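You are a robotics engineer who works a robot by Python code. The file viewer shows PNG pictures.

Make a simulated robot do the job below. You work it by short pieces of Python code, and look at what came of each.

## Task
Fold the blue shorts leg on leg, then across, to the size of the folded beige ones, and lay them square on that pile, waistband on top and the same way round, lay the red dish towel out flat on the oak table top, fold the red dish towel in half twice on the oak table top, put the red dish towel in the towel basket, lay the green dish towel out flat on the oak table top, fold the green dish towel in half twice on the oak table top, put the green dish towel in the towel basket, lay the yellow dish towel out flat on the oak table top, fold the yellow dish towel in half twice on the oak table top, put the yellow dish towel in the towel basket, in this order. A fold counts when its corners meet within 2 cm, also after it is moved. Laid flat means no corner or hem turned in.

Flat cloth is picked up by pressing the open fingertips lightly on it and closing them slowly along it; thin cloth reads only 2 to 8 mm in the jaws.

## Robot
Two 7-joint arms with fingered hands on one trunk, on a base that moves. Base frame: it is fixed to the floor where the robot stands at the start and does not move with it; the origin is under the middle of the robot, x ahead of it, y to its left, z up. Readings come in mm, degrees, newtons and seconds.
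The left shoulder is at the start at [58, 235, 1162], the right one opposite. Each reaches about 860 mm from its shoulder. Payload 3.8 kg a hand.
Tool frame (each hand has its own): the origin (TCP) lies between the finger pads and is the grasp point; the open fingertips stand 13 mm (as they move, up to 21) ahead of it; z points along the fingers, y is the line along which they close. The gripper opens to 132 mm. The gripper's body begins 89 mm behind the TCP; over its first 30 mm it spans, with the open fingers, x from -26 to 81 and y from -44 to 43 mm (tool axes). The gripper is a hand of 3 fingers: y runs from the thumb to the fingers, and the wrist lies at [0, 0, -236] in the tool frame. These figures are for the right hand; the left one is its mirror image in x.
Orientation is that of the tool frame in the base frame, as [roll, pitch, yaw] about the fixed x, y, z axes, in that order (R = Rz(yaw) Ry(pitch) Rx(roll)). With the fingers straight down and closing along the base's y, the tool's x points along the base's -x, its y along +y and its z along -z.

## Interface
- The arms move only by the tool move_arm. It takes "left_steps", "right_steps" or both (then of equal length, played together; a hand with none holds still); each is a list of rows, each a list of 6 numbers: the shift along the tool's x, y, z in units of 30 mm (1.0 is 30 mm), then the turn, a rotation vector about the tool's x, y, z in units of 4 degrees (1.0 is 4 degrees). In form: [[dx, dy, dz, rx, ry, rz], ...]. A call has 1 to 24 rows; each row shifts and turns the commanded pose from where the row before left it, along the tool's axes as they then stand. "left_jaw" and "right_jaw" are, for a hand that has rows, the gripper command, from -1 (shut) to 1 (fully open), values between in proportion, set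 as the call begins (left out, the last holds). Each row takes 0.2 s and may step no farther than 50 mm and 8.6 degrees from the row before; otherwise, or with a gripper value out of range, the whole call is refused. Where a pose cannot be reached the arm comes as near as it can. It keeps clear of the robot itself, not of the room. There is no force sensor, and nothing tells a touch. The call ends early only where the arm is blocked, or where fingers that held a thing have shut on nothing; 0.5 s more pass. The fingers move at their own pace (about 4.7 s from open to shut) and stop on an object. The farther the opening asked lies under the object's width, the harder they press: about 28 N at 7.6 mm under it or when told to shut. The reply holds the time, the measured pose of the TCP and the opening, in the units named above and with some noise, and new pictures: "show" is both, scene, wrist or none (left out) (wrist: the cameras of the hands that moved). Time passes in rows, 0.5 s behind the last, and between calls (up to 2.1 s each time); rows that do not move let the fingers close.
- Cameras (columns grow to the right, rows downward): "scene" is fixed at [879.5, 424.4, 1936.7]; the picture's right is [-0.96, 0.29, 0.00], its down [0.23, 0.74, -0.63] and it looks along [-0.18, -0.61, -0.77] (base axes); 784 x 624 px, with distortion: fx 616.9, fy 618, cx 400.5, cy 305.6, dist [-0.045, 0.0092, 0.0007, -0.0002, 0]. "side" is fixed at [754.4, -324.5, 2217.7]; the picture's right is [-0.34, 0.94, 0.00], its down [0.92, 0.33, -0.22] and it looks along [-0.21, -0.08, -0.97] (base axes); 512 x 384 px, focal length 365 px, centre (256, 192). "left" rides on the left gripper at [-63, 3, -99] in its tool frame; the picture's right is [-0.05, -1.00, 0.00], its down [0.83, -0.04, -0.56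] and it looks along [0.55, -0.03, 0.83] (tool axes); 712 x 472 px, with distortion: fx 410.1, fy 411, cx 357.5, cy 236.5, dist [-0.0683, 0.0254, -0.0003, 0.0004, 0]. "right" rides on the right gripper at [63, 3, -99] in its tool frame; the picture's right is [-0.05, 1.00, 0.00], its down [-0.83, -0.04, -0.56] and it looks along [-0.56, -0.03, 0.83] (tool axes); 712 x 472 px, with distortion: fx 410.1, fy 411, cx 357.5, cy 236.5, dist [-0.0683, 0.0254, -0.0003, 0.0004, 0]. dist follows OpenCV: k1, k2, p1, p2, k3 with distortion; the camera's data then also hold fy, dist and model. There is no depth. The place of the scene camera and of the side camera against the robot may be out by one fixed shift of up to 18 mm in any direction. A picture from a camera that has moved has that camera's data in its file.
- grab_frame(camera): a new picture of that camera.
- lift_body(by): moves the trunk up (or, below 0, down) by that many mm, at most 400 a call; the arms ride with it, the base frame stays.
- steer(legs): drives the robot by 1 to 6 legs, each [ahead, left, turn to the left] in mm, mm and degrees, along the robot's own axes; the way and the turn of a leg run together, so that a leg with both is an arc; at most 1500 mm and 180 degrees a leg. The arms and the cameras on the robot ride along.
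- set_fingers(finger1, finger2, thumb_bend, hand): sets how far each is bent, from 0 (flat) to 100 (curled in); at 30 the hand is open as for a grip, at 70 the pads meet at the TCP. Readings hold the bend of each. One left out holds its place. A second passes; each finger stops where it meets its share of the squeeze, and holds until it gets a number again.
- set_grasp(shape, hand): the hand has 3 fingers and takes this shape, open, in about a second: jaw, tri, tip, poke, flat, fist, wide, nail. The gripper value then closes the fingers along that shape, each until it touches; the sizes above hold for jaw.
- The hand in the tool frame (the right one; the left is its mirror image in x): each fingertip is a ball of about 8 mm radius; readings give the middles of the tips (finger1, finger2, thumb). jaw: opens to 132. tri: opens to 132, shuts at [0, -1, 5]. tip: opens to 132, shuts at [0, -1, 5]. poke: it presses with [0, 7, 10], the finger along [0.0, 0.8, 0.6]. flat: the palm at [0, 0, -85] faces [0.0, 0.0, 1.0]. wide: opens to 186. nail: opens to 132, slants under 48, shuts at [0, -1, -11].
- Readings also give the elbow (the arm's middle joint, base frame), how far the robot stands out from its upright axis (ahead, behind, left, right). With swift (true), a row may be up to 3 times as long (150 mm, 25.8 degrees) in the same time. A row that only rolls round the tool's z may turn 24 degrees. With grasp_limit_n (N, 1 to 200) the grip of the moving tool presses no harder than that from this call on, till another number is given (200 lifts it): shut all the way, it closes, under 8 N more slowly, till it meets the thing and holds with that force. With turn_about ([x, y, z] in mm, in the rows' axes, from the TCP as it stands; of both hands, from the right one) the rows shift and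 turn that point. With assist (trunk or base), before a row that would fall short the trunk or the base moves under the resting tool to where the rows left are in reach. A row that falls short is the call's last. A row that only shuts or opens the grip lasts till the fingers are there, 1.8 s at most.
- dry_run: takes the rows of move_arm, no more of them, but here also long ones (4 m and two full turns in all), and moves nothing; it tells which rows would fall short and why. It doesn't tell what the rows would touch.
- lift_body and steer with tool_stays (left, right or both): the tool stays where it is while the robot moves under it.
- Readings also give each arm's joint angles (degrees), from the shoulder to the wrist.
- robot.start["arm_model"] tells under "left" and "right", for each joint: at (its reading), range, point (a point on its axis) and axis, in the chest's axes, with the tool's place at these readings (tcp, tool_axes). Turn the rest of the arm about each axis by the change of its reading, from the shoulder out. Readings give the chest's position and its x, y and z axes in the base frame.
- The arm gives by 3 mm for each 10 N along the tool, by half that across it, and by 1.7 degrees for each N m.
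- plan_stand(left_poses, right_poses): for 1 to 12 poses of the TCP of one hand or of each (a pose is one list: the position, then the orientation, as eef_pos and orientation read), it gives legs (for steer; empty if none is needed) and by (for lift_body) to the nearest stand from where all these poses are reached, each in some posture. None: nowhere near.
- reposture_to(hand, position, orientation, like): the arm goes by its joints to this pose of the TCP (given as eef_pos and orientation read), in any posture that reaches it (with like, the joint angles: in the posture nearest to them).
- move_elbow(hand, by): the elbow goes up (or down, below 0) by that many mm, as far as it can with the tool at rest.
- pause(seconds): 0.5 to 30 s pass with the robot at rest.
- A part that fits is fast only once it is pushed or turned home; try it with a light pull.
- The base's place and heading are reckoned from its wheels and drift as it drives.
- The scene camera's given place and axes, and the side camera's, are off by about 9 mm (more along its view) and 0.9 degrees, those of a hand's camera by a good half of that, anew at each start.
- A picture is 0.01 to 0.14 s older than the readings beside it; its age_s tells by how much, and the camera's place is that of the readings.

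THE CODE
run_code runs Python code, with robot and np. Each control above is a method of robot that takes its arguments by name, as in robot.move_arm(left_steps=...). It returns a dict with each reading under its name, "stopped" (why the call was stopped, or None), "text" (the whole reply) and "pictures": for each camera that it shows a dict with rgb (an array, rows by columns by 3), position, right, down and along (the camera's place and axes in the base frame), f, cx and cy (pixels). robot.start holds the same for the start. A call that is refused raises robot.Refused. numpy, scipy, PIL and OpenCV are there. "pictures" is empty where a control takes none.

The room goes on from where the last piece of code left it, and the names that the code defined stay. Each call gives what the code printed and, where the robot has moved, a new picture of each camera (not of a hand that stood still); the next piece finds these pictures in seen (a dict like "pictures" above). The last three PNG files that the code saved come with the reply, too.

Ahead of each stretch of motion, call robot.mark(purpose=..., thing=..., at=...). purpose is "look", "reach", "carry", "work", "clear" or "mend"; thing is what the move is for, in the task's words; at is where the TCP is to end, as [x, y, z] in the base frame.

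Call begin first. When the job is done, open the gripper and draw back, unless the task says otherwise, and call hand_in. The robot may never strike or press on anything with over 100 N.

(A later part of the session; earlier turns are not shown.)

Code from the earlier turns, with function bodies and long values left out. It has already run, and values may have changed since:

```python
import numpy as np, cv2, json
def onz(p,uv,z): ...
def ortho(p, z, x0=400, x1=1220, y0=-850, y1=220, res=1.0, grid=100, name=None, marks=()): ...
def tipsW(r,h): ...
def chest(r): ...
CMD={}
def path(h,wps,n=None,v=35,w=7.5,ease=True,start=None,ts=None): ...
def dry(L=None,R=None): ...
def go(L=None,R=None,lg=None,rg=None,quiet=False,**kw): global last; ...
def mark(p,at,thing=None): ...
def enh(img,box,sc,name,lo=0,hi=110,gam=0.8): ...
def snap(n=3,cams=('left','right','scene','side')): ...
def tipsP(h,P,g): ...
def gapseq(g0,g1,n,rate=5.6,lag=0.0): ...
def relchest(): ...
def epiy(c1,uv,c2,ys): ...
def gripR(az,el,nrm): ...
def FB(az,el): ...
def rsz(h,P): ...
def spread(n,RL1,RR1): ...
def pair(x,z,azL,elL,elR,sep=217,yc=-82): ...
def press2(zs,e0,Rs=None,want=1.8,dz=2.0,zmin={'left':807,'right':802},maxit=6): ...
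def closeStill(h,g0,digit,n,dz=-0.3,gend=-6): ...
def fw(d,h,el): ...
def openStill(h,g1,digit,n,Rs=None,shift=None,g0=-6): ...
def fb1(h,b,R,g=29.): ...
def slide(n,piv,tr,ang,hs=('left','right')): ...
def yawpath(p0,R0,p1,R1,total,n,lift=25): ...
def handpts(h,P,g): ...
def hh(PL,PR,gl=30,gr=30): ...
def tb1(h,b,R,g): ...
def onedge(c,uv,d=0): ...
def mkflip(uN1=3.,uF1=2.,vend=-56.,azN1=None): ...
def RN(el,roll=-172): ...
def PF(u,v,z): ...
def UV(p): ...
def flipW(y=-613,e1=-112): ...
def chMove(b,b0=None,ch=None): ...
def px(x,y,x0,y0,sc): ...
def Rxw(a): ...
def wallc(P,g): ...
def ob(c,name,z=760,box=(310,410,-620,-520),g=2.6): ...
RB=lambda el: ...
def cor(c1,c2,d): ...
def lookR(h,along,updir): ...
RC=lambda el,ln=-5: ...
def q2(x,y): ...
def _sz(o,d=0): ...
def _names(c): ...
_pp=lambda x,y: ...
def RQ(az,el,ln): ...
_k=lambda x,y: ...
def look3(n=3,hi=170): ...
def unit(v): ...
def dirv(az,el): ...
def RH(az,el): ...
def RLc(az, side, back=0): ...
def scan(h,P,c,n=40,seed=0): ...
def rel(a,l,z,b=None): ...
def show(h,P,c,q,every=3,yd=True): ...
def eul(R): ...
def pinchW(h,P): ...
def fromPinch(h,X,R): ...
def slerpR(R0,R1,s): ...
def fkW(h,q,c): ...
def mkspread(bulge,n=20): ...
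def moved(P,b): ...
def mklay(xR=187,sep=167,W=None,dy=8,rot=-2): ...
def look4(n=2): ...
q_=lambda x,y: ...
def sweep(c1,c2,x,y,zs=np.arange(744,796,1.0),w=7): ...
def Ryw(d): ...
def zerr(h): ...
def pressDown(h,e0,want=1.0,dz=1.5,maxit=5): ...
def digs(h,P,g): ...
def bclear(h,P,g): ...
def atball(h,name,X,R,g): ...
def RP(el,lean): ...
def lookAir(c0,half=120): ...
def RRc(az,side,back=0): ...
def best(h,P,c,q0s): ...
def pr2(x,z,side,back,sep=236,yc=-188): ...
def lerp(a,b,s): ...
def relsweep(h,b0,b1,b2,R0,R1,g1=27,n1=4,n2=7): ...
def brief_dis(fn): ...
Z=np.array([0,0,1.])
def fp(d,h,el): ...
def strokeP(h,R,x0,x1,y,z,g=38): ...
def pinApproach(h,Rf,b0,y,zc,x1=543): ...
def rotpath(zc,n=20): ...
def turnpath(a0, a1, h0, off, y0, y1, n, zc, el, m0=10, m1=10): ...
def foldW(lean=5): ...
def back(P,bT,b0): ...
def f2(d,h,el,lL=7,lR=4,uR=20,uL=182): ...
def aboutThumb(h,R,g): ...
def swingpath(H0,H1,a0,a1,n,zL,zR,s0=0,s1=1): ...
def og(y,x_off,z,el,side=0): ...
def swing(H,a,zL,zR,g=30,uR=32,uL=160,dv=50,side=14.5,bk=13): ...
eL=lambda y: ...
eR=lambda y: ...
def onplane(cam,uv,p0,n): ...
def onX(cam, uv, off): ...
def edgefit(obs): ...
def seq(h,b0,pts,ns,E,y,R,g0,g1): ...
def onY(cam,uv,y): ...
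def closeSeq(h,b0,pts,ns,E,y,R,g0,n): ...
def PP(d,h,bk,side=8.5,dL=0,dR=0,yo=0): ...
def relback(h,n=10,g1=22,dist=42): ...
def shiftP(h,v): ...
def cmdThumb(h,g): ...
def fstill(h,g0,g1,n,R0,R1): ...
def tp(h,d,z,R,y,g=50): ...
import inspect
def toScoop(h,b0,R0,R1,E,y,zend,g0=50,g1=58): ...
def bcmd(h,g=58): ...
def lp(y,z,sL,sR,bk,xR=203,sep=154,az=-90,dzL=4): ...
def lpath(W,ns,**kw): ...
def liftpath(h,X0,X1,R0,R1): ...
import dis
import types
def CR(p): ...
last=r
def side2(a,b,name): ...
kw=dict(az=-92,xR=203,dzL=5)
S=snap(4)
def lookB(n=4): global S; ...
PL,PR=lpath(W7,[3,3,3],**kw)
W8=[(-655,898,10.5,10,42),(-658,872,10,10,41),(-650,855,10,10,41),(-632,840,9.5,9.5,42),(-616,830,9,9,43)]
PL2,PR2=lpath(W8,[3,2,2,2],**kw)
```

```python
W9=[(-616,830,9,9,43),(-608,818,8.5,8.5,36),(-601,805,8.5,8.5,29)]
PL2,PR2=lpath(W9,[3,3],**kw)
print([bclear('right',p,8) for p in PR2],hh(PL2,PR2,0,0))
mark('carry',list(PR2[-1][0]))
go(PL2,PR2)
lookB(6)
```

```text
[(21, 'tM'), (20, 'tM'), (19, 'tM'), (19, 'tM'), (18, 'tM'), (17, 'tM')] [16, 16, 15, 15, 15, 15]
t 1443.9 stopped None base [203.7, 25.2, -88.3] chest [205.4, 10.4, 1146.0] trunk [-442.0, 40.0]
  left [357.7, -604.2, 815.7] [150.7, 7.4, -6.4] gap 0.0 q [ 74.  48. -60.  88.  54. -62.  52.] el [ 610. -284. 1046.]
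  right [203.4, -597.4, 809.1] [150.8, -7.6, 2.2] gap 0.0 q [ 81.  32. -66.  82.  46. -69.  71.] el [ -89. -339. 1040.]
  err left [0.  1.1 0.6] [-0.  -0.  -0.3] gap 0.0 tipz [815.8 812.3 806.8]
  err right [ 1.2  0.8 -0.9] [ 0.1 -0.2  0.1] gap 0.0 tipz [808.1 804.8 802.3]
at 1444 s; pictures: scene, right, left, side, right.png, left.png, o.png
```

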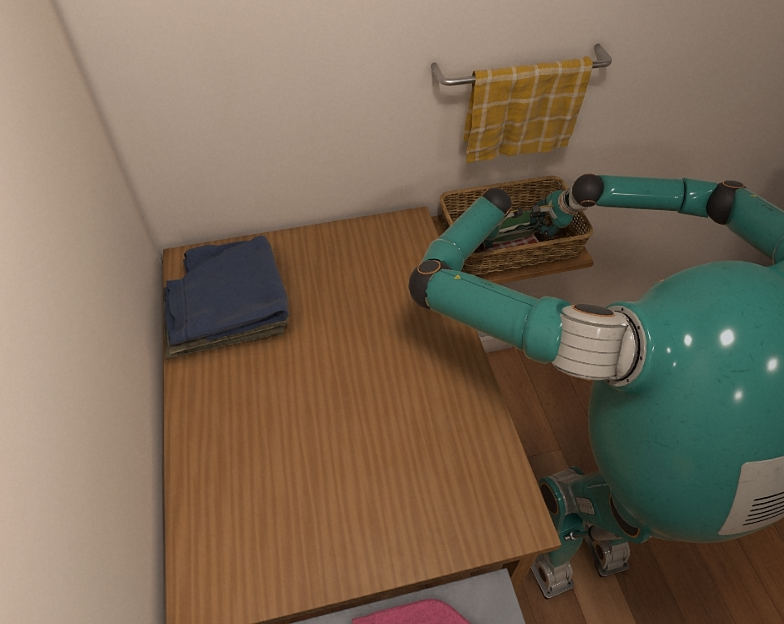

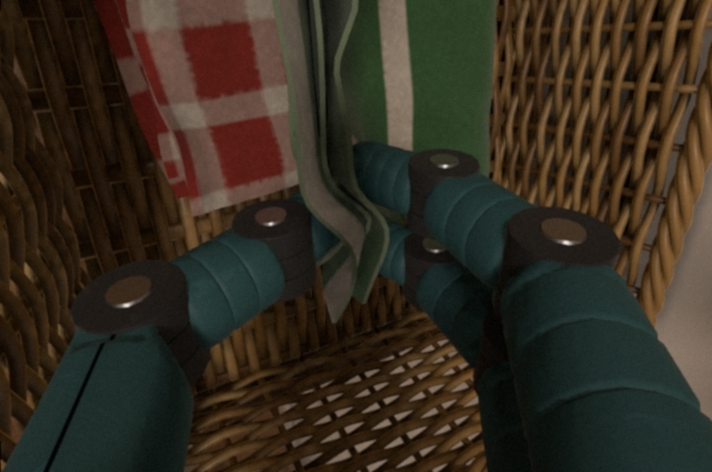

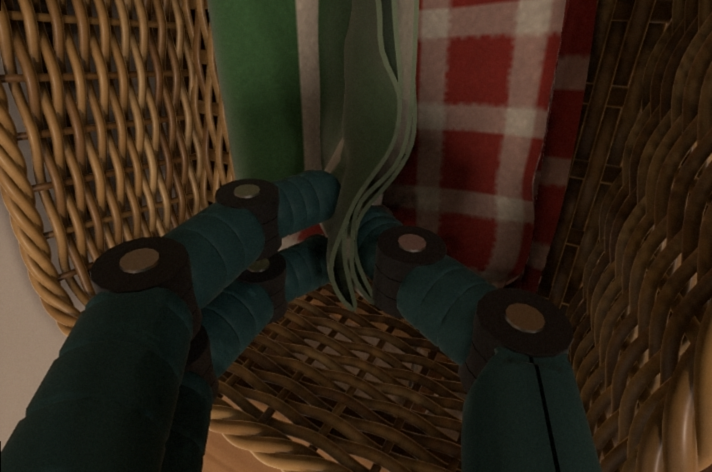

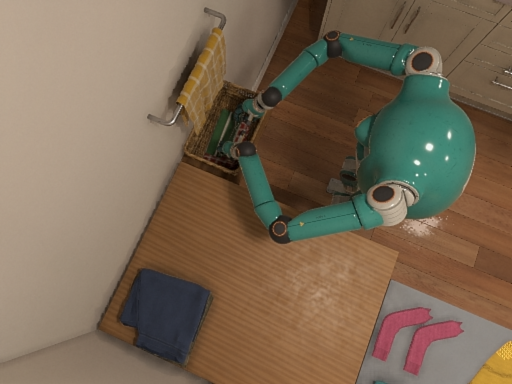

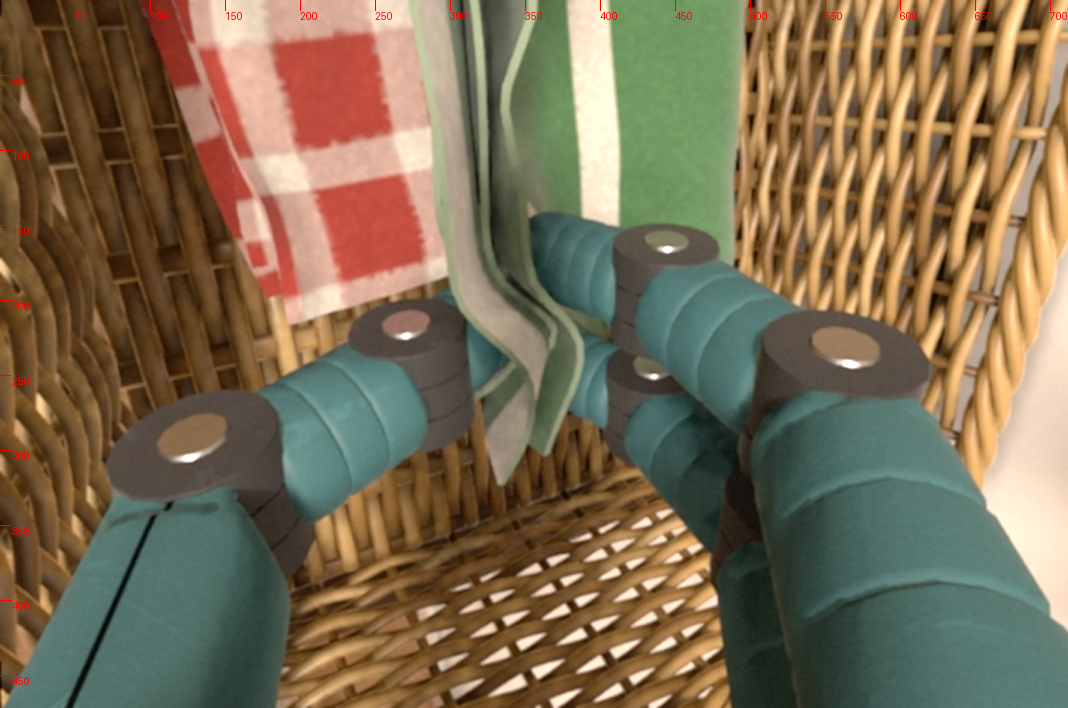

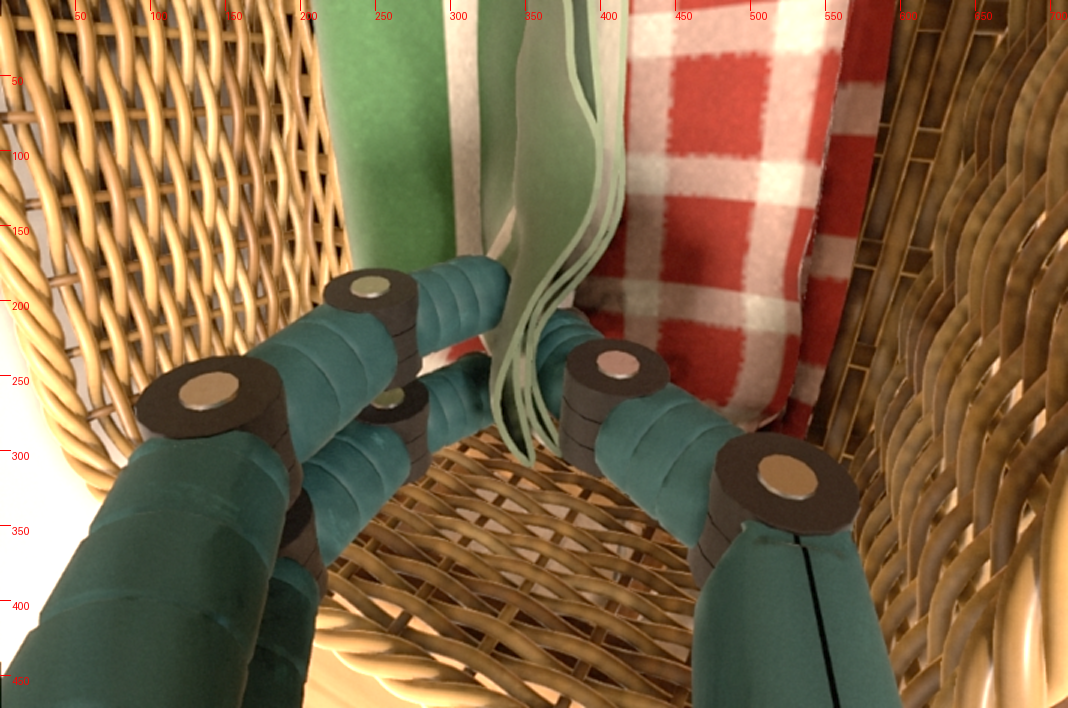

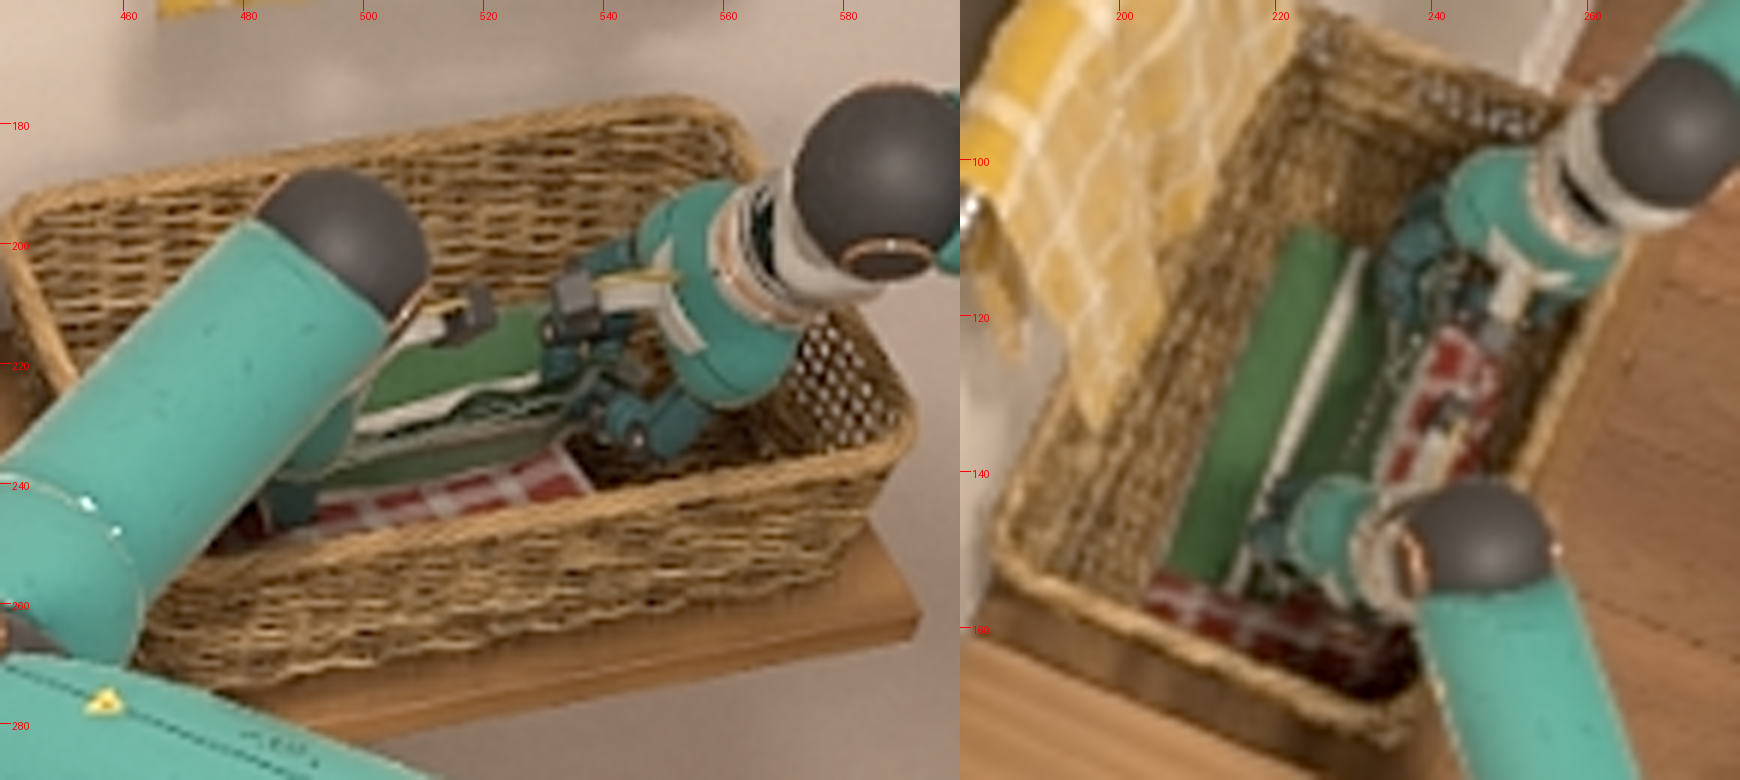

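```python
def relout(h,g1=24,n1=5,dist=46,n2=6,ths=6):
    p,R=CMD[h]; P=[]
    gs=gapseq(-3,g1,n1)
    for g in gs:
        # thumb gives way by at most ths mm, the fingers take the rest
        o=max(0,(g+3)/2-ths); P.append((p+R[:,1]*o,R))
    p1=P[-1][0]
    for i in range(1,n2+1):
        t=i/n2; P.append((p1-R[:,2]*dist*t**1.2+Z*6*t,R))
    return P
PL=relout('left');PR=relout('right')
print(gapseq(-3,24,5))
print([bclear('right',p,24) for p in PR],hh(PL,PR,24,24))
mark('clear',list(PR[-1][0]))
go(PL,PR,lg=24,rg=24)
lookB(6)
```

```text
[ 2.6  8.2 13.8 19.4 24. ]
[(15, 'tP'), (15, 'tP'), (17, 'tP'), (20, 'tP'), (22, 'tP'), (21, 'tP'), (19, 'tP'), (17, 'tP'), (15, 'tP'), (16, 'tP'), (21, 'tP')] [15, 15, 15, 15, 15, 16, 19, 21, 23, 26, 28]
t 1447.3 stopped None base [203.7, 25.2, -88.3] chest [205.2, 10.8, 1146.5] trunk [-442.0, 40.0]
  left [365.5, -589.2, 865.5] [150.6, 7.3, -6.5] gap 24.2 q [ 76.  53. -58.  96.  58. -66.  54.] el [ 629. -280. 1074.]
  right [196.0, -582.2, 858.7] [150.8, -7.6, 2.2] gap 25.0 q [ 84.  37. -64.  90.  49. -74.  74.] el [-107. -342. 1064.]
  err left [0.5 0.9 1. ] [-0.1 -0.1 -0.3] gap 24.2 tipz [872.6 869.8 852. ]
  err right [ 0.   0.3 -0.7] [ 0.1 -0.2  0.1] gap 25.0 tipz [865.3 862.3 845.7]
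at 1447 s; pictures: scene, right, left, side, right.png, left.png, o.png
```

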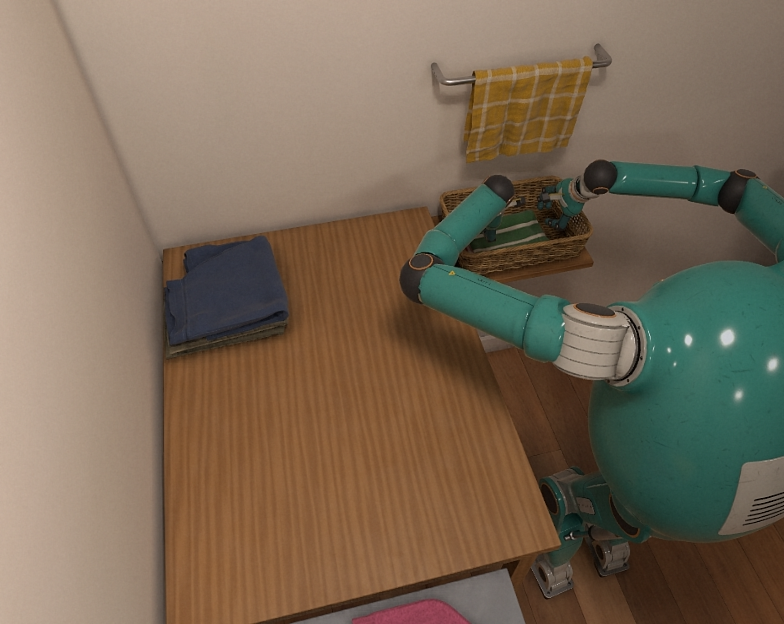

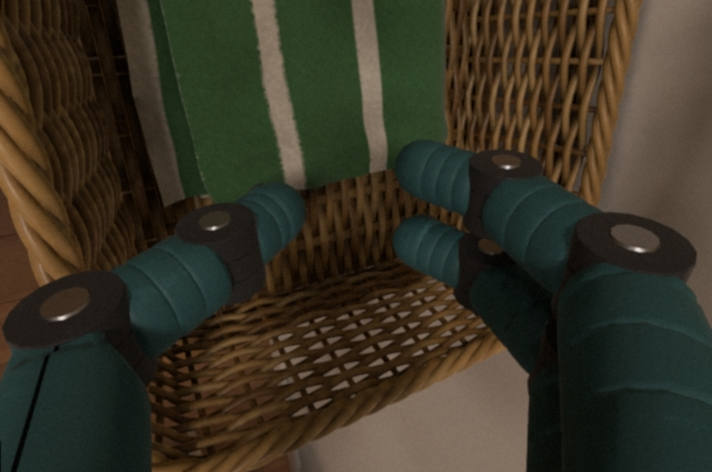

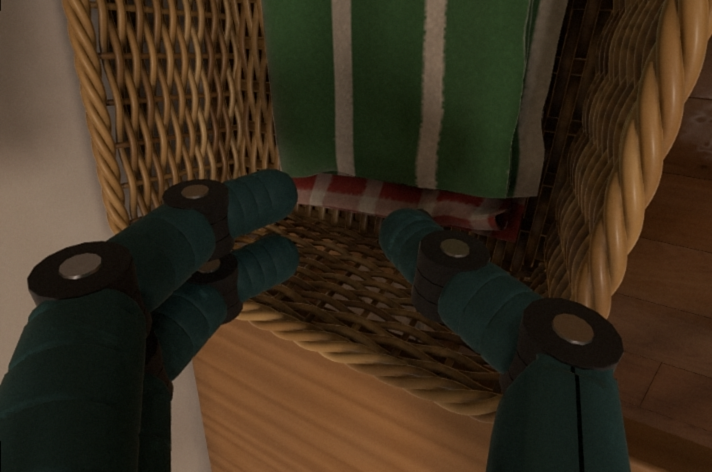

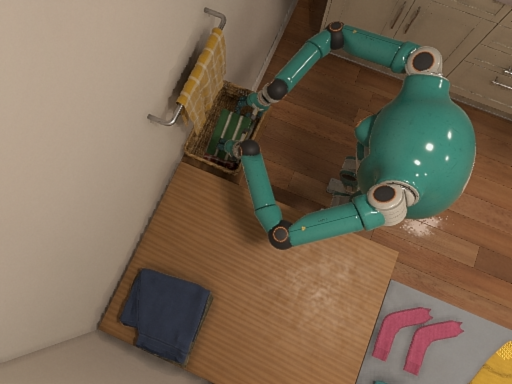

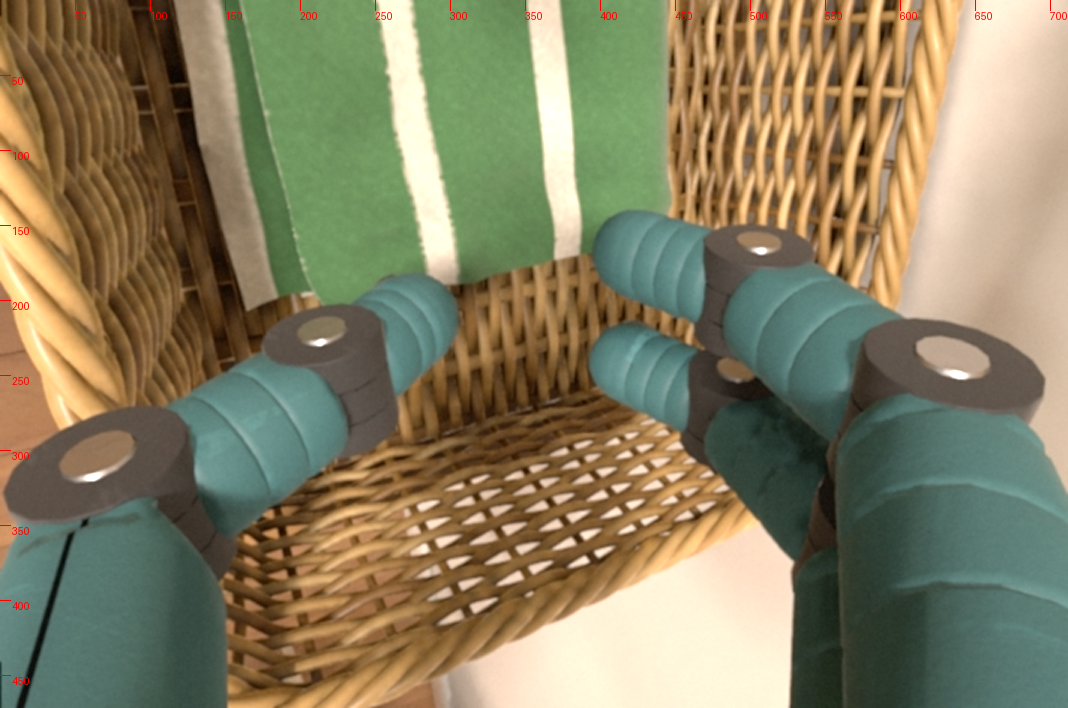

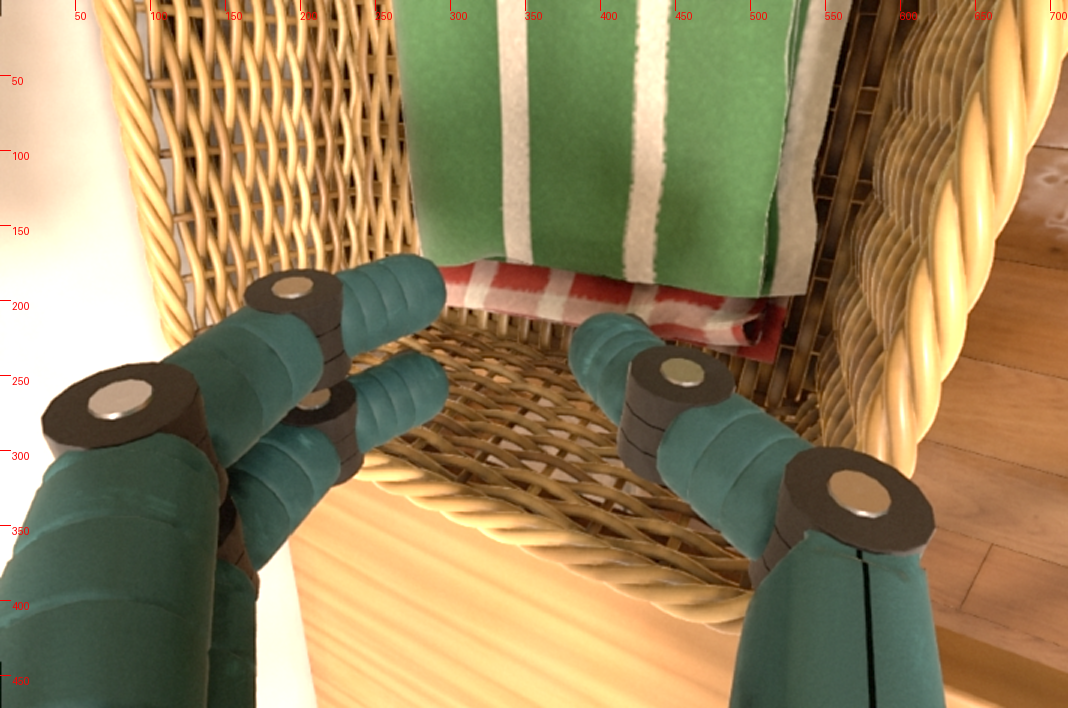

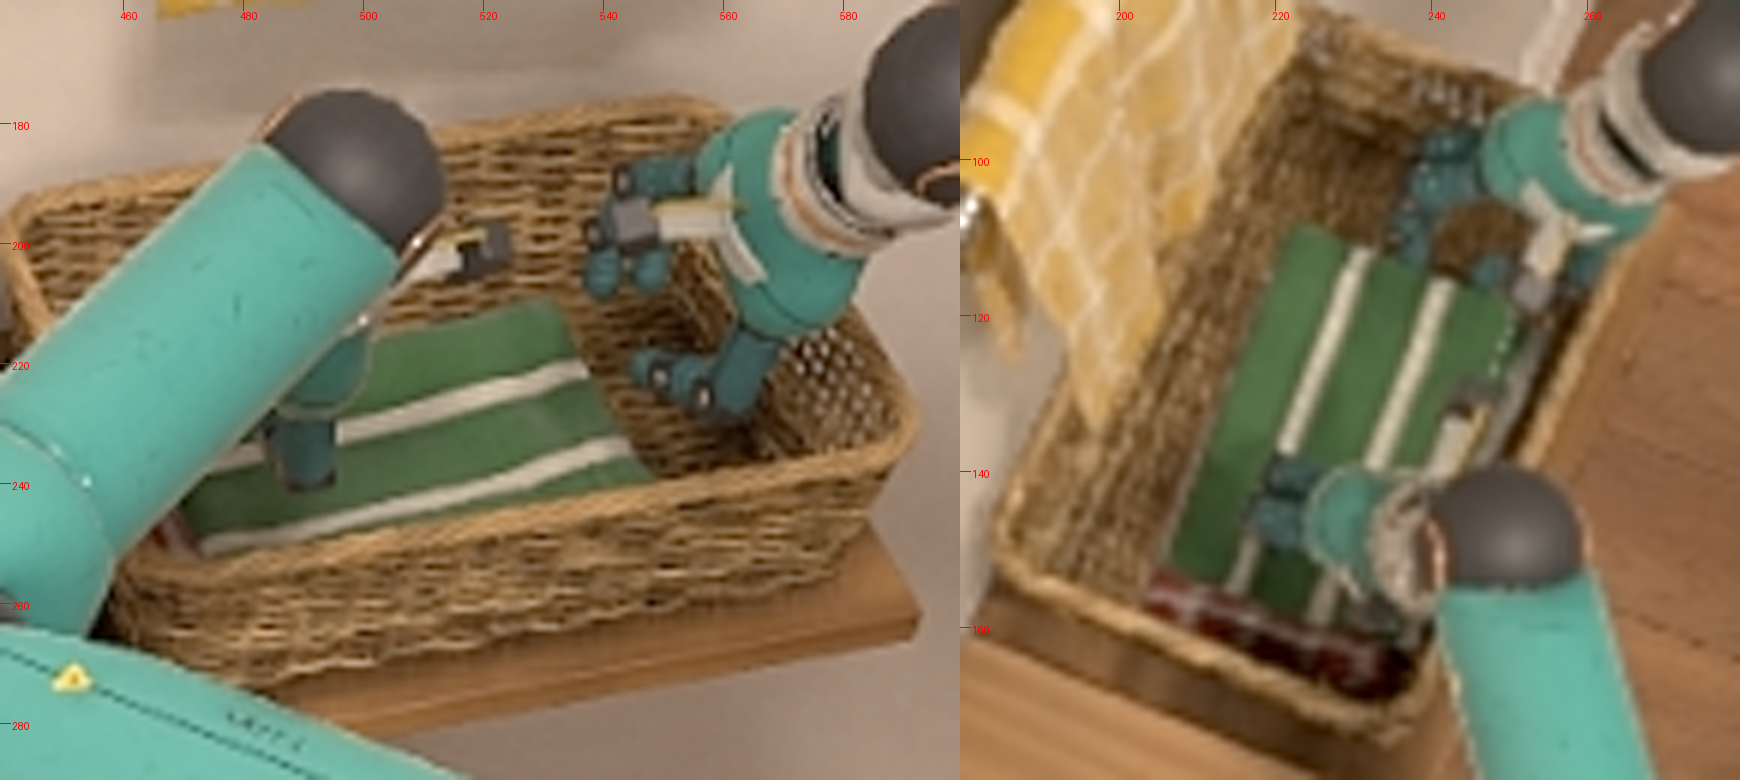

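```python
S=snap(8)
enh(S['right']['rgb'],(110,90,270,240),6,'/tmp/right.png',hi=110)
enh(S['left']['rgb'],(460,0,600,240),4.2,'/tmp/left.png',hi=80)
for z in (760,768):
    print(z,'R ply2',[np.round(onz(S['right'],uv,z),1) for uv in [(117,3),(133,95),(164,206)]],'ply4',[np.round(onz(S['right'],uv,z+4),1) for uv in [(161,3),(181,95),(206,193),(214,202)]])
    print(z,'L ply2',[np.round(onz(S['left'],uv,z+3),1) for uv in [(569,3),(541,125),(537,196)]],'ply4',[np.round(onz(S['left'],uv,z+7),1) for uv in [(531,3),(516,125),(507,197)]])
print('spine',[np.round(onz(S['right'],uv,768)) for uv in [(445,3),(447,130)]],[np.round(onz(S['left'],uv,772)) for uv in [(260,3),(281,170)]])
```

```text
760 R ply2 [array([ 260.9, -540.1,  760. ]), array([ 228.1, -537. ,  760. ]), array([ 180.1, -536.9,  760. ])] ply4 [array([ 259.7, -555.2,  764. ]), array([ 226. , -554.8,  764. ]), array([ 183. , -555.6,  764. ]), array([ 178. , -558.2,  764. ])]
760 L ply2 [array([ 292.8, -545. ,  763. ]), array([ 340.1, -547.3,  763. ]), array([ 371.9, -543.3,  763. ])] ply4 [array([ 293. , -558.7,  767. ]), array([ 340.6, -557.2,  767. ]), array([ 373.5, -556. ,  767. ])]
768 R ply2 [array([ 260.1, -540. ,  768. ]), array([ 228.6, -537.1,  768. ]), array([ 182.6, -537. ,  768. ])] ply4 [array([ 258.9, -554.5,  772. ]), array([ 226.6, -554.1,  772. ]), array([ 185.4, -554.9,  772. ]), array([ 180.6, -557.3,  772. ])]
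768 L ply2 [array([ 293.7, -544.5,  771. ]), array([ 339.1, -546.7,  771. ]), array([ 369.5, -542.9,  771. ])] ply4 [array([ 293.9, -557.6,  775. ]), array([ 339.5, -556.2,  775. ]), array([ 371., -555.,  775.])]
spine [array([ 255., -687.,  768.]), array([ 191., -690.,  768.])] [array([ 289., -692.,  772.]), array([ 378., -684.,  772.])]
at 1447 s; pictures: right.png, left.png
```

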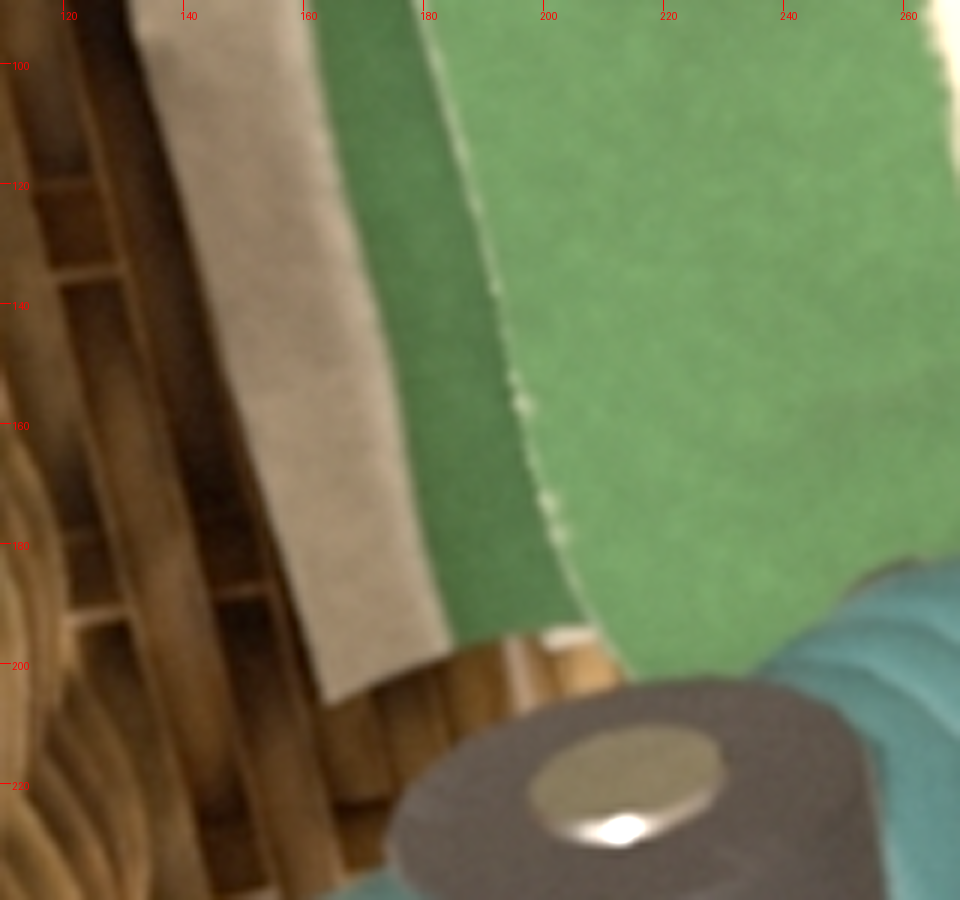

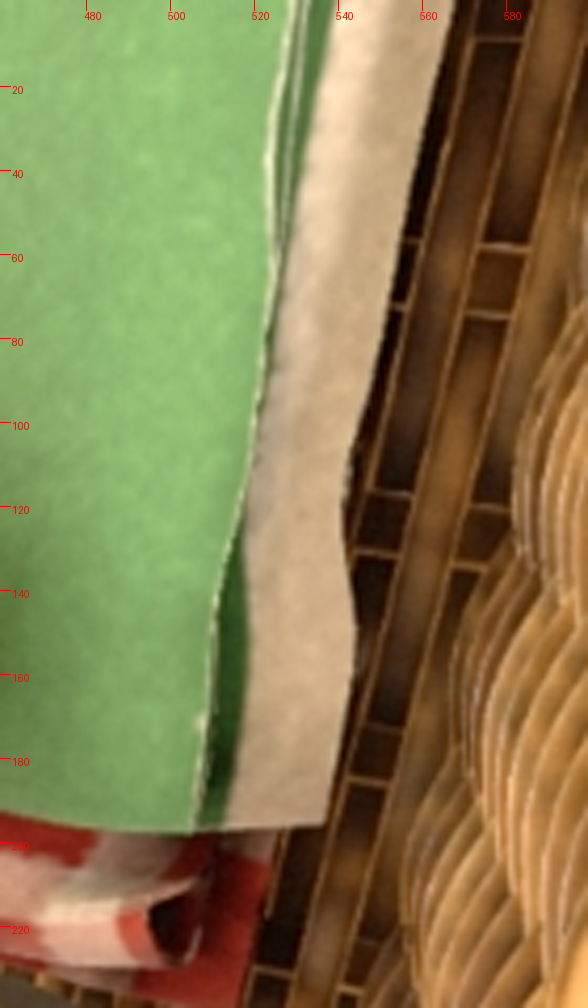

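```python
c=S['right']; print(c['position'])
print('rim inner',[np.round(onz(c,uv,843),1) for uv in [(5,40),(35,130),(68,220),(85,265)]])
print('floor edge',[np.round(onz(c,uv,747),1) for uv in [(78,3),(97,100),(122,200),(130,235)]])
cc=dict(c); cc['rgb']=np.clip(np.array(c['rgb'],float)*2.4,0,255).astype(np.uint8)
ortho(cc,755,120,290,-710,-490,res=0.22,grid=20,name='/tmp/o.png')
enh(c['rgb'],(0,0,240,300),3.2,'/tmp/right.png',hi=80)
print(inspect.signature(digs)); 
D=digs('right',(np.zeros(3),np.eye(3)),58); print({k:np.round(v[0] if isinstance(v,tuple) else v,1) for k,v in D.items()}, D.get('tP'))
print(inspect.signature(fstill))
```

```text
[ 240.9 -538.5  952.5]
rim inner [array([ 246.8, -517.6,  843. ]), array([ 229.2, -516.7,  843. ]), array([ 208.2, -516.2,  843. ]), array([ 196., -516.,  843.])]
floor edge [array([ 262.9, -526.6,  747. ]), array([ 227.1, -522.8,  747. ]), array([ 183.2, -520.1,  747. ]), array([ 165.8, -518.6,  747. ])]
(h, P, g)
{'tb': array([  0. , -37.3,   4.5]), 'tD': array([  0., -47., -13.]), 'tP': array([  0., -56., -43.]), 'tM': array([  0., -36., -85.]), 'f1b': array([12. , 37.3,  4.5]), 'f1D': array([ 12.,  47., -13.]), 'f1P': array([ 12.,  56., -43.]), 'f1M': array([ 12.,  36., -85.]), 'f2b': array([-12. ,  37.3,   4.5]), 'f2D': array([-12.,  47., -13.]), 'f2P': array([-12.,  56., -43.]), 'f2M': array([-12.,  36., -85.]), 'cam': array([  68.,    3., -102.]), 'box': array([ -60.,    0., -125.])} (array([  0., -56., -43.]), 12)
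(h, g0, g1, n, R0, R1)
at 1447 s; pictures: o.png, right.png
```

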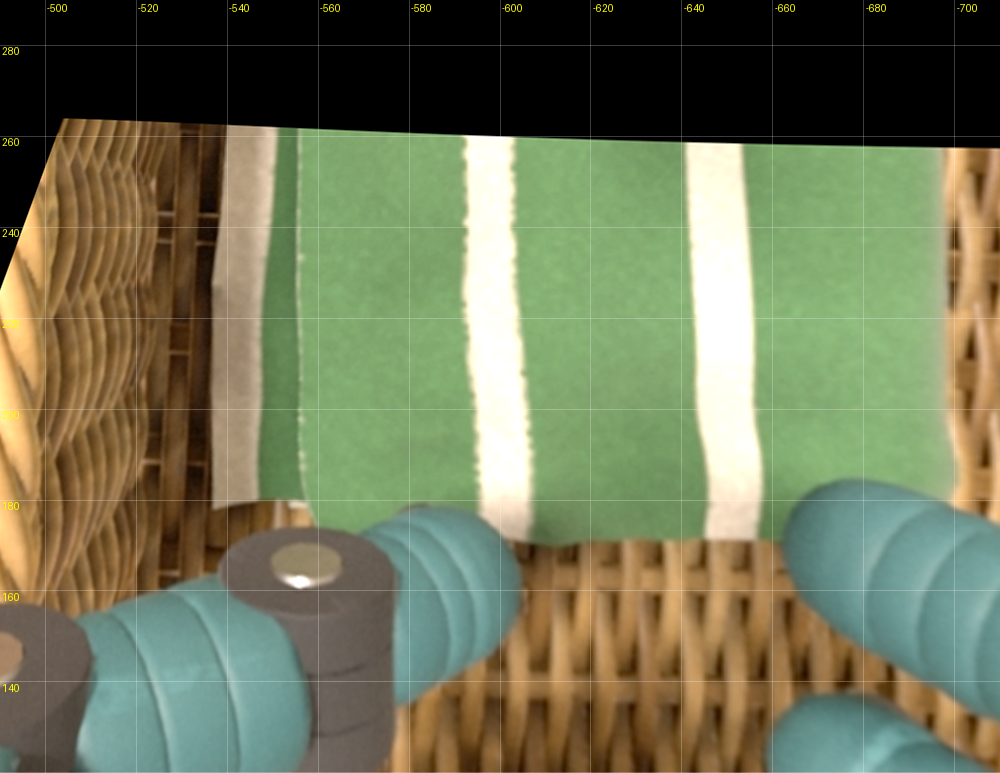

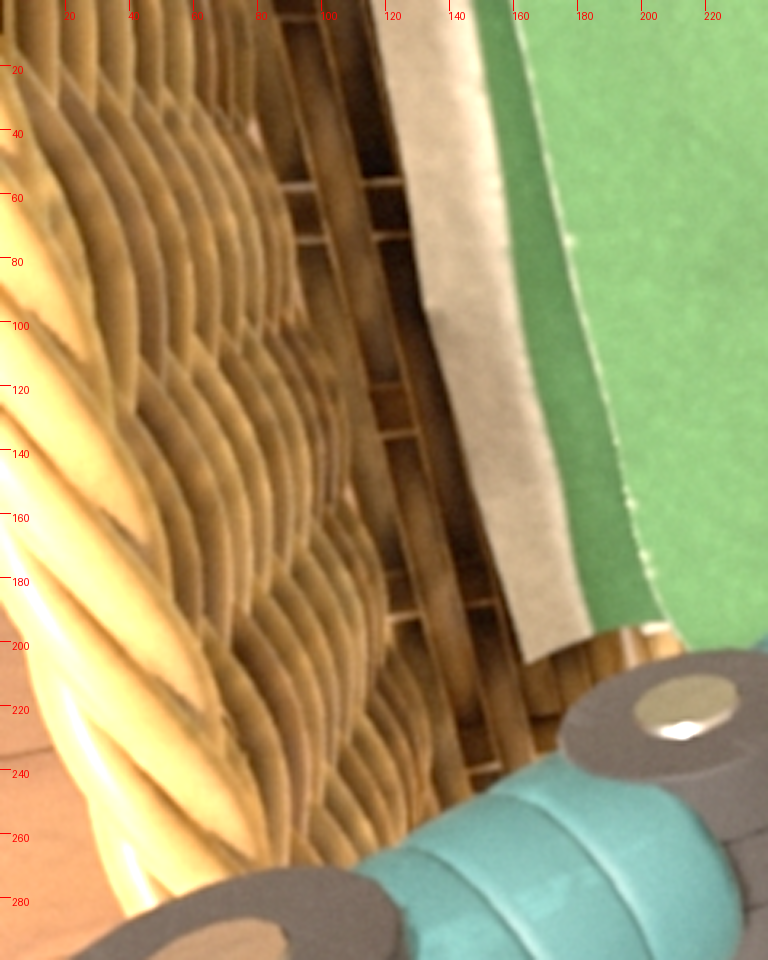

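```python
def wallclear(h,P,g):
    out=(1e9,'')
    for k,(c,r) in digs(h,P,g).items():
        yw=-521.5+(min(c[2],845)-747)*6/96-0.055*(c[0]-200)
        if c[2]<=845: d=yw-c[1]-r
        else:
            dy=max(0,yw-c[1]) if c[1]<yw else -max(0,c[1]-(yw+14)); d=np.hypot(dy,c[2]-845)-r
        if d<out[0]: out=(round(float(d),1),k)
    return out
pin=np.array([191,-542.5,757.0])
for az,g in [(-52,32),(-47,32),(-42,30),(-37,28),(-32,28)]:
  for s in (14,20,26):
    # back such that far finger is 5.5 above thumb
    bs=np.arange(0,25,0.5); 
    f=[tipsP('right',tb1('right',pin,RRc(az,s,b),g),g) for b in bs]
    i=int(np.argmin([abs(t[1][2]-t[2][2]-5.5) for t in f])); P=tb1('right',pin,RRc(az,s,bs[i]),g)
    print(az,g,s,bs[i],np.round(f[i][0]),np.round(f[i][1]),wallclear('right',P,g),bclear('right',P,g))
del f
```

```text
-52 32 14 10.5 [ 229. -572.  768.] [ 211. -587.  763.] (-5.3, 'tP') (-4, 'tP')
-52 32 20 12.0 [ 228. -572.  771.] [ 212. -587.  763.] (-2.9, 'tP') (-2, 'tP')
-52 32 26 13.0 [ 228. -572.  773.] [ 212. -587.  763.] (-0.2, 'tP') (-12, 'box')
-47 32 14 10.5 [ 231. -569.  768.] [ 215. -585.  763.] (-2.5, 'tP') (-1, 'tP')
-47 32 20 12.0 [ 231. -569.  771.] [ 215. -585.  763.] (0.2, 'tP') (1, 'tP')
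-47 32 26 13.0 [ 230. -568.  773.] [ 216. -585.  763.] (3.2, 'tP') (-6, 'box')
-42 30 14 11.0 [ 232. -564.  768.] [ 217. -582.  763.] (-0.2, 'tP') (1, 'tP')
-42 30 20 12.5 [ 231. -564.  771.] [ 218. -582.  763.] (2.9, 'tP') (3, 'tP')
-42 30 26 13.5 [ 231. -564.  773.] [ 218. -581.  762.] (6.2, 'tP') (0, 'box')
-37 28 14 11.5 [ 232. -559.  768.] [ 219. -578.  763.] (2.3, 'tP') (3, 'tP')
-37 28 20 13.0 [ 231. -559.  771.] [ 219. -578.  763.] (5.7, 'tP') (6, 'tP')
-37 28 26 14.0 [ 231. -559.  773.] [ 220. -578.  762.] (9.3, 'tP') (6, 'box')
-32 28 14 11.5 [ 233. -555.  768.] [ 222. -576.  763.] (5.5, 'tP') (6, 'tP')
-32 28 20 13.0 [ 233. -555.  771.] [ 222. -575.  763.] (9.2, 'tP') (9, 'tD')
-32 28 26 14.0 [ 232. -555.  773.] [ 223. -575.  762.] (12.8, 'tD') (10, 'tD')
at 1447 s; pictures: none, as the robot has not moved
```

```python
def uses(name):
    out=[]
    def rec(co):
        return any(i.opname=='LOAD_GLOBAL' and i.argval==name for i in dis.get_instructions(co)) or any(rec(c) for c in co.co_consts if isinstance(c,types.CodeType))
    for n,v in list(globals().items()):
        if isinstance(v,types.FunctionType) and v.__globals__ is globals() and rec(v.__code__): out.append(n)
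    return out
for nm in ['f','pin','bs','i','s','g','az','P','D','c','cc','A','a','b','o','kw','W','ins','users','leg','im','ptsL','EL','ER','yL','yR']:
    u=uses(nm)
    if u: print(nm,u)
```

```text
yL ['grips']
yR ['grips']
at 1447 s; pictures: none, as the robot has not moved
```

```python
Rq=RRc(-40,20,12.7); gq=30
pin=np.array([189,-543.5,757.0])
Pq=lambda dz,dy=0: tb1('right',pin+np.array([0,dy,dz]),Rq,gq)
PR=path('right',[Pq(92,-14)],n=9)+path('right',[Pq(50,-6),Pq(14)],n=7,start=Pq(92,-14))
print(rsz('right',PR)); print([wallclear('right',p,gq)[0] for p in PR]); print([bclear('right',p,gq)[0] for p in PR])
print(hh([CMD['left']]*len(PR),PR,24,30))
qR=show('right',PR,chest(last),last['right_joint angles'],4)
print(dry(None,PR))
```

```text
([1, 2, 2, 2, 2, 2, 2, 2, 1, 7, 13, 13, 13, 13, 13, 7], [3.7, 7.4, 7.4, 7.4, 7.4, 7.4, 7.4, 7.4, 3.7, 0.0, 0.0, 0.0, 0.0, 0.0, 0.0, 0.0])
[17.0, 19.7, 22.4, 24.1, 25.5, 27.3, 29.4, 31.8, 33.1, 29.6, 25.3, 17.6, 13.5, 10.5, 7.5, 6.1]
[21, 23, 26, 30, 33, 37, 40, 42, 43, 40, 34, 27, 23, 17, 12, 9]
[31, 37, 43, 49, 54, 60, 65, 69, 71, 71, 71, 73, 76, 80, 86, 89]
r 3 0.1 [ 85.  39. -62.  81.  72. -68.  37.] el [-116. -343. 1075.] tcp [ 200. -578.  859.] 93 (159, 356, 198)
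r 7 0.2 [ 89.  30. -59.  55.  93. -79.  -9.] el [ -65. -354. 1082.] tcp [ 204. -573.  858.] 49 (102, 347, 123)
r 11 0.2 [ 87.  28. -59.  51.  94. -79. -15.] el [ -54. -352. 1067.] tcp [ 205. -566.  826.] 45 (127, 350, 120)
r 15 0.1 [ 84.  26. -61.  49.  92. -75. -17.] el [ -50. -345. 1045.] tcp [ 205. -559.  780.] 53 (171, 357, 128)
every row is in reach
True
at 1447 s; pictures: scene, side
```

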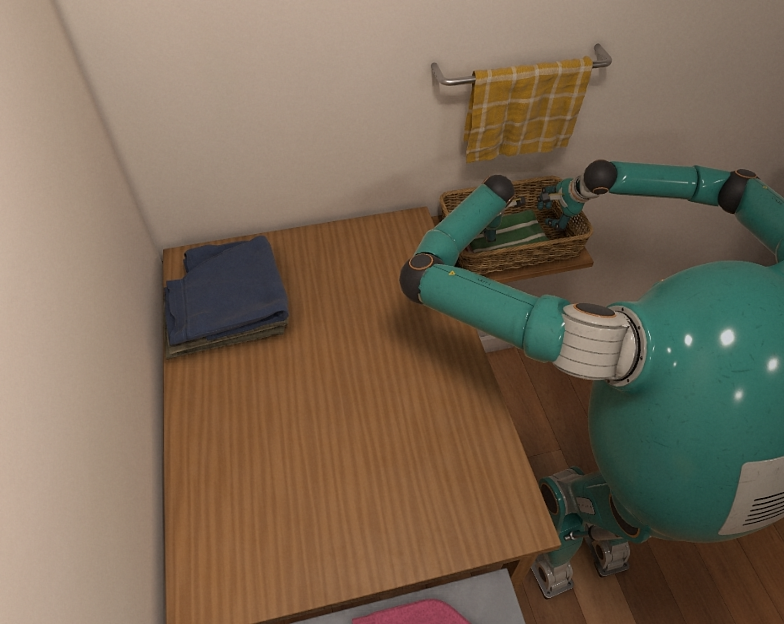

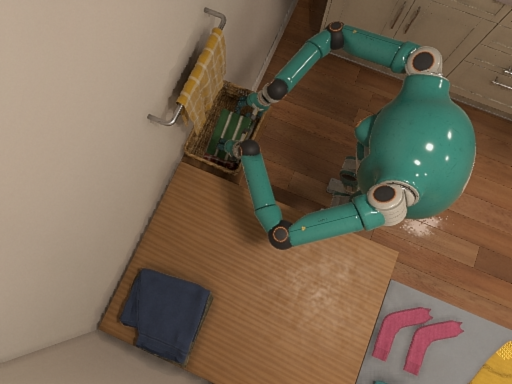

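```python
p0,R0=CMD['right']; bb0=bcmd('right',25)
PR=[]
N=12
for i in range(1,N+1):
    t=i/N; sr=min(1,t/0.75); 
    tgt=pin+np.array([0,0,14]); b=bb0+(tgt-bb0)*np.array([t,t**2,t**1.3])
    PR.append(tb1('right',b,slerpR(R0,Rq,sr),gq))
print(rsz('right',PR)); print([wallclear('right',p,gq)[0] for p in PR]); print([bclear('right',p,gq)[0] for p in PR])
mark('mend',list(PR[-1][0]))
go(None,PR,rg=gq)
print(tipsW(last,'right'))
S=snap(6)
enh(S['right']['rgb'],(100,0,620,400),2,'/tmp/right.png',hi=100)
enh(S['scene']['rgb'],(480,170,600,280),7,'/tmp/o.png',hi=170)
```

```text
([3, 5, 6, 7, 7, 7, 8, 8, 9, 8, 8, 9], [6.6, 6.6, 6.6, 6.6, 6.6, 6.6, 6.6, 6.6, 6.6, 0.0, 0.0, 0.0])
[16.3, 14.5, 12.4, 10.6, 9.6, 10.0, 12.2, 14.8, 17.3, 13.9, 10.2, 6.1]
[21, 20, 19, 19, 19, 20, 22, 24, 25, 20, 15, 9]
t 1450.1 stopped None base [203.7, 25.2, -88.3] chest [205.2, 10.9, 1146.5] trunk [-442.0, 40.0]
  left [365.5, -589.0, 865.3] [150.6, 7.3, -6.5] gap 24.2 q [ 76.  53. -58.  96.  58. -66.  54.] el [ 629. -279. 1073.]
  right [204.9, -558.3, 779.9] [166.9, -19.4, 54.2] gap 30.4 q [ 83.  25. -59.  48.  90. -76. -17.] el [ -48. -344. 1042.]
  err right [ 0.2  0.4 -0.4] [ 0.1  0.3 -0.2] gap 30.4 tipz [783.9 777.  771.9]
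[[ 230.7 -563.5  783.9]
 [ 216.7 -581.9  777. ]
 [ 188.7 -542.6  771.9]]
at 1450 s; pictures: scene, right, side, right.png, o.png
```

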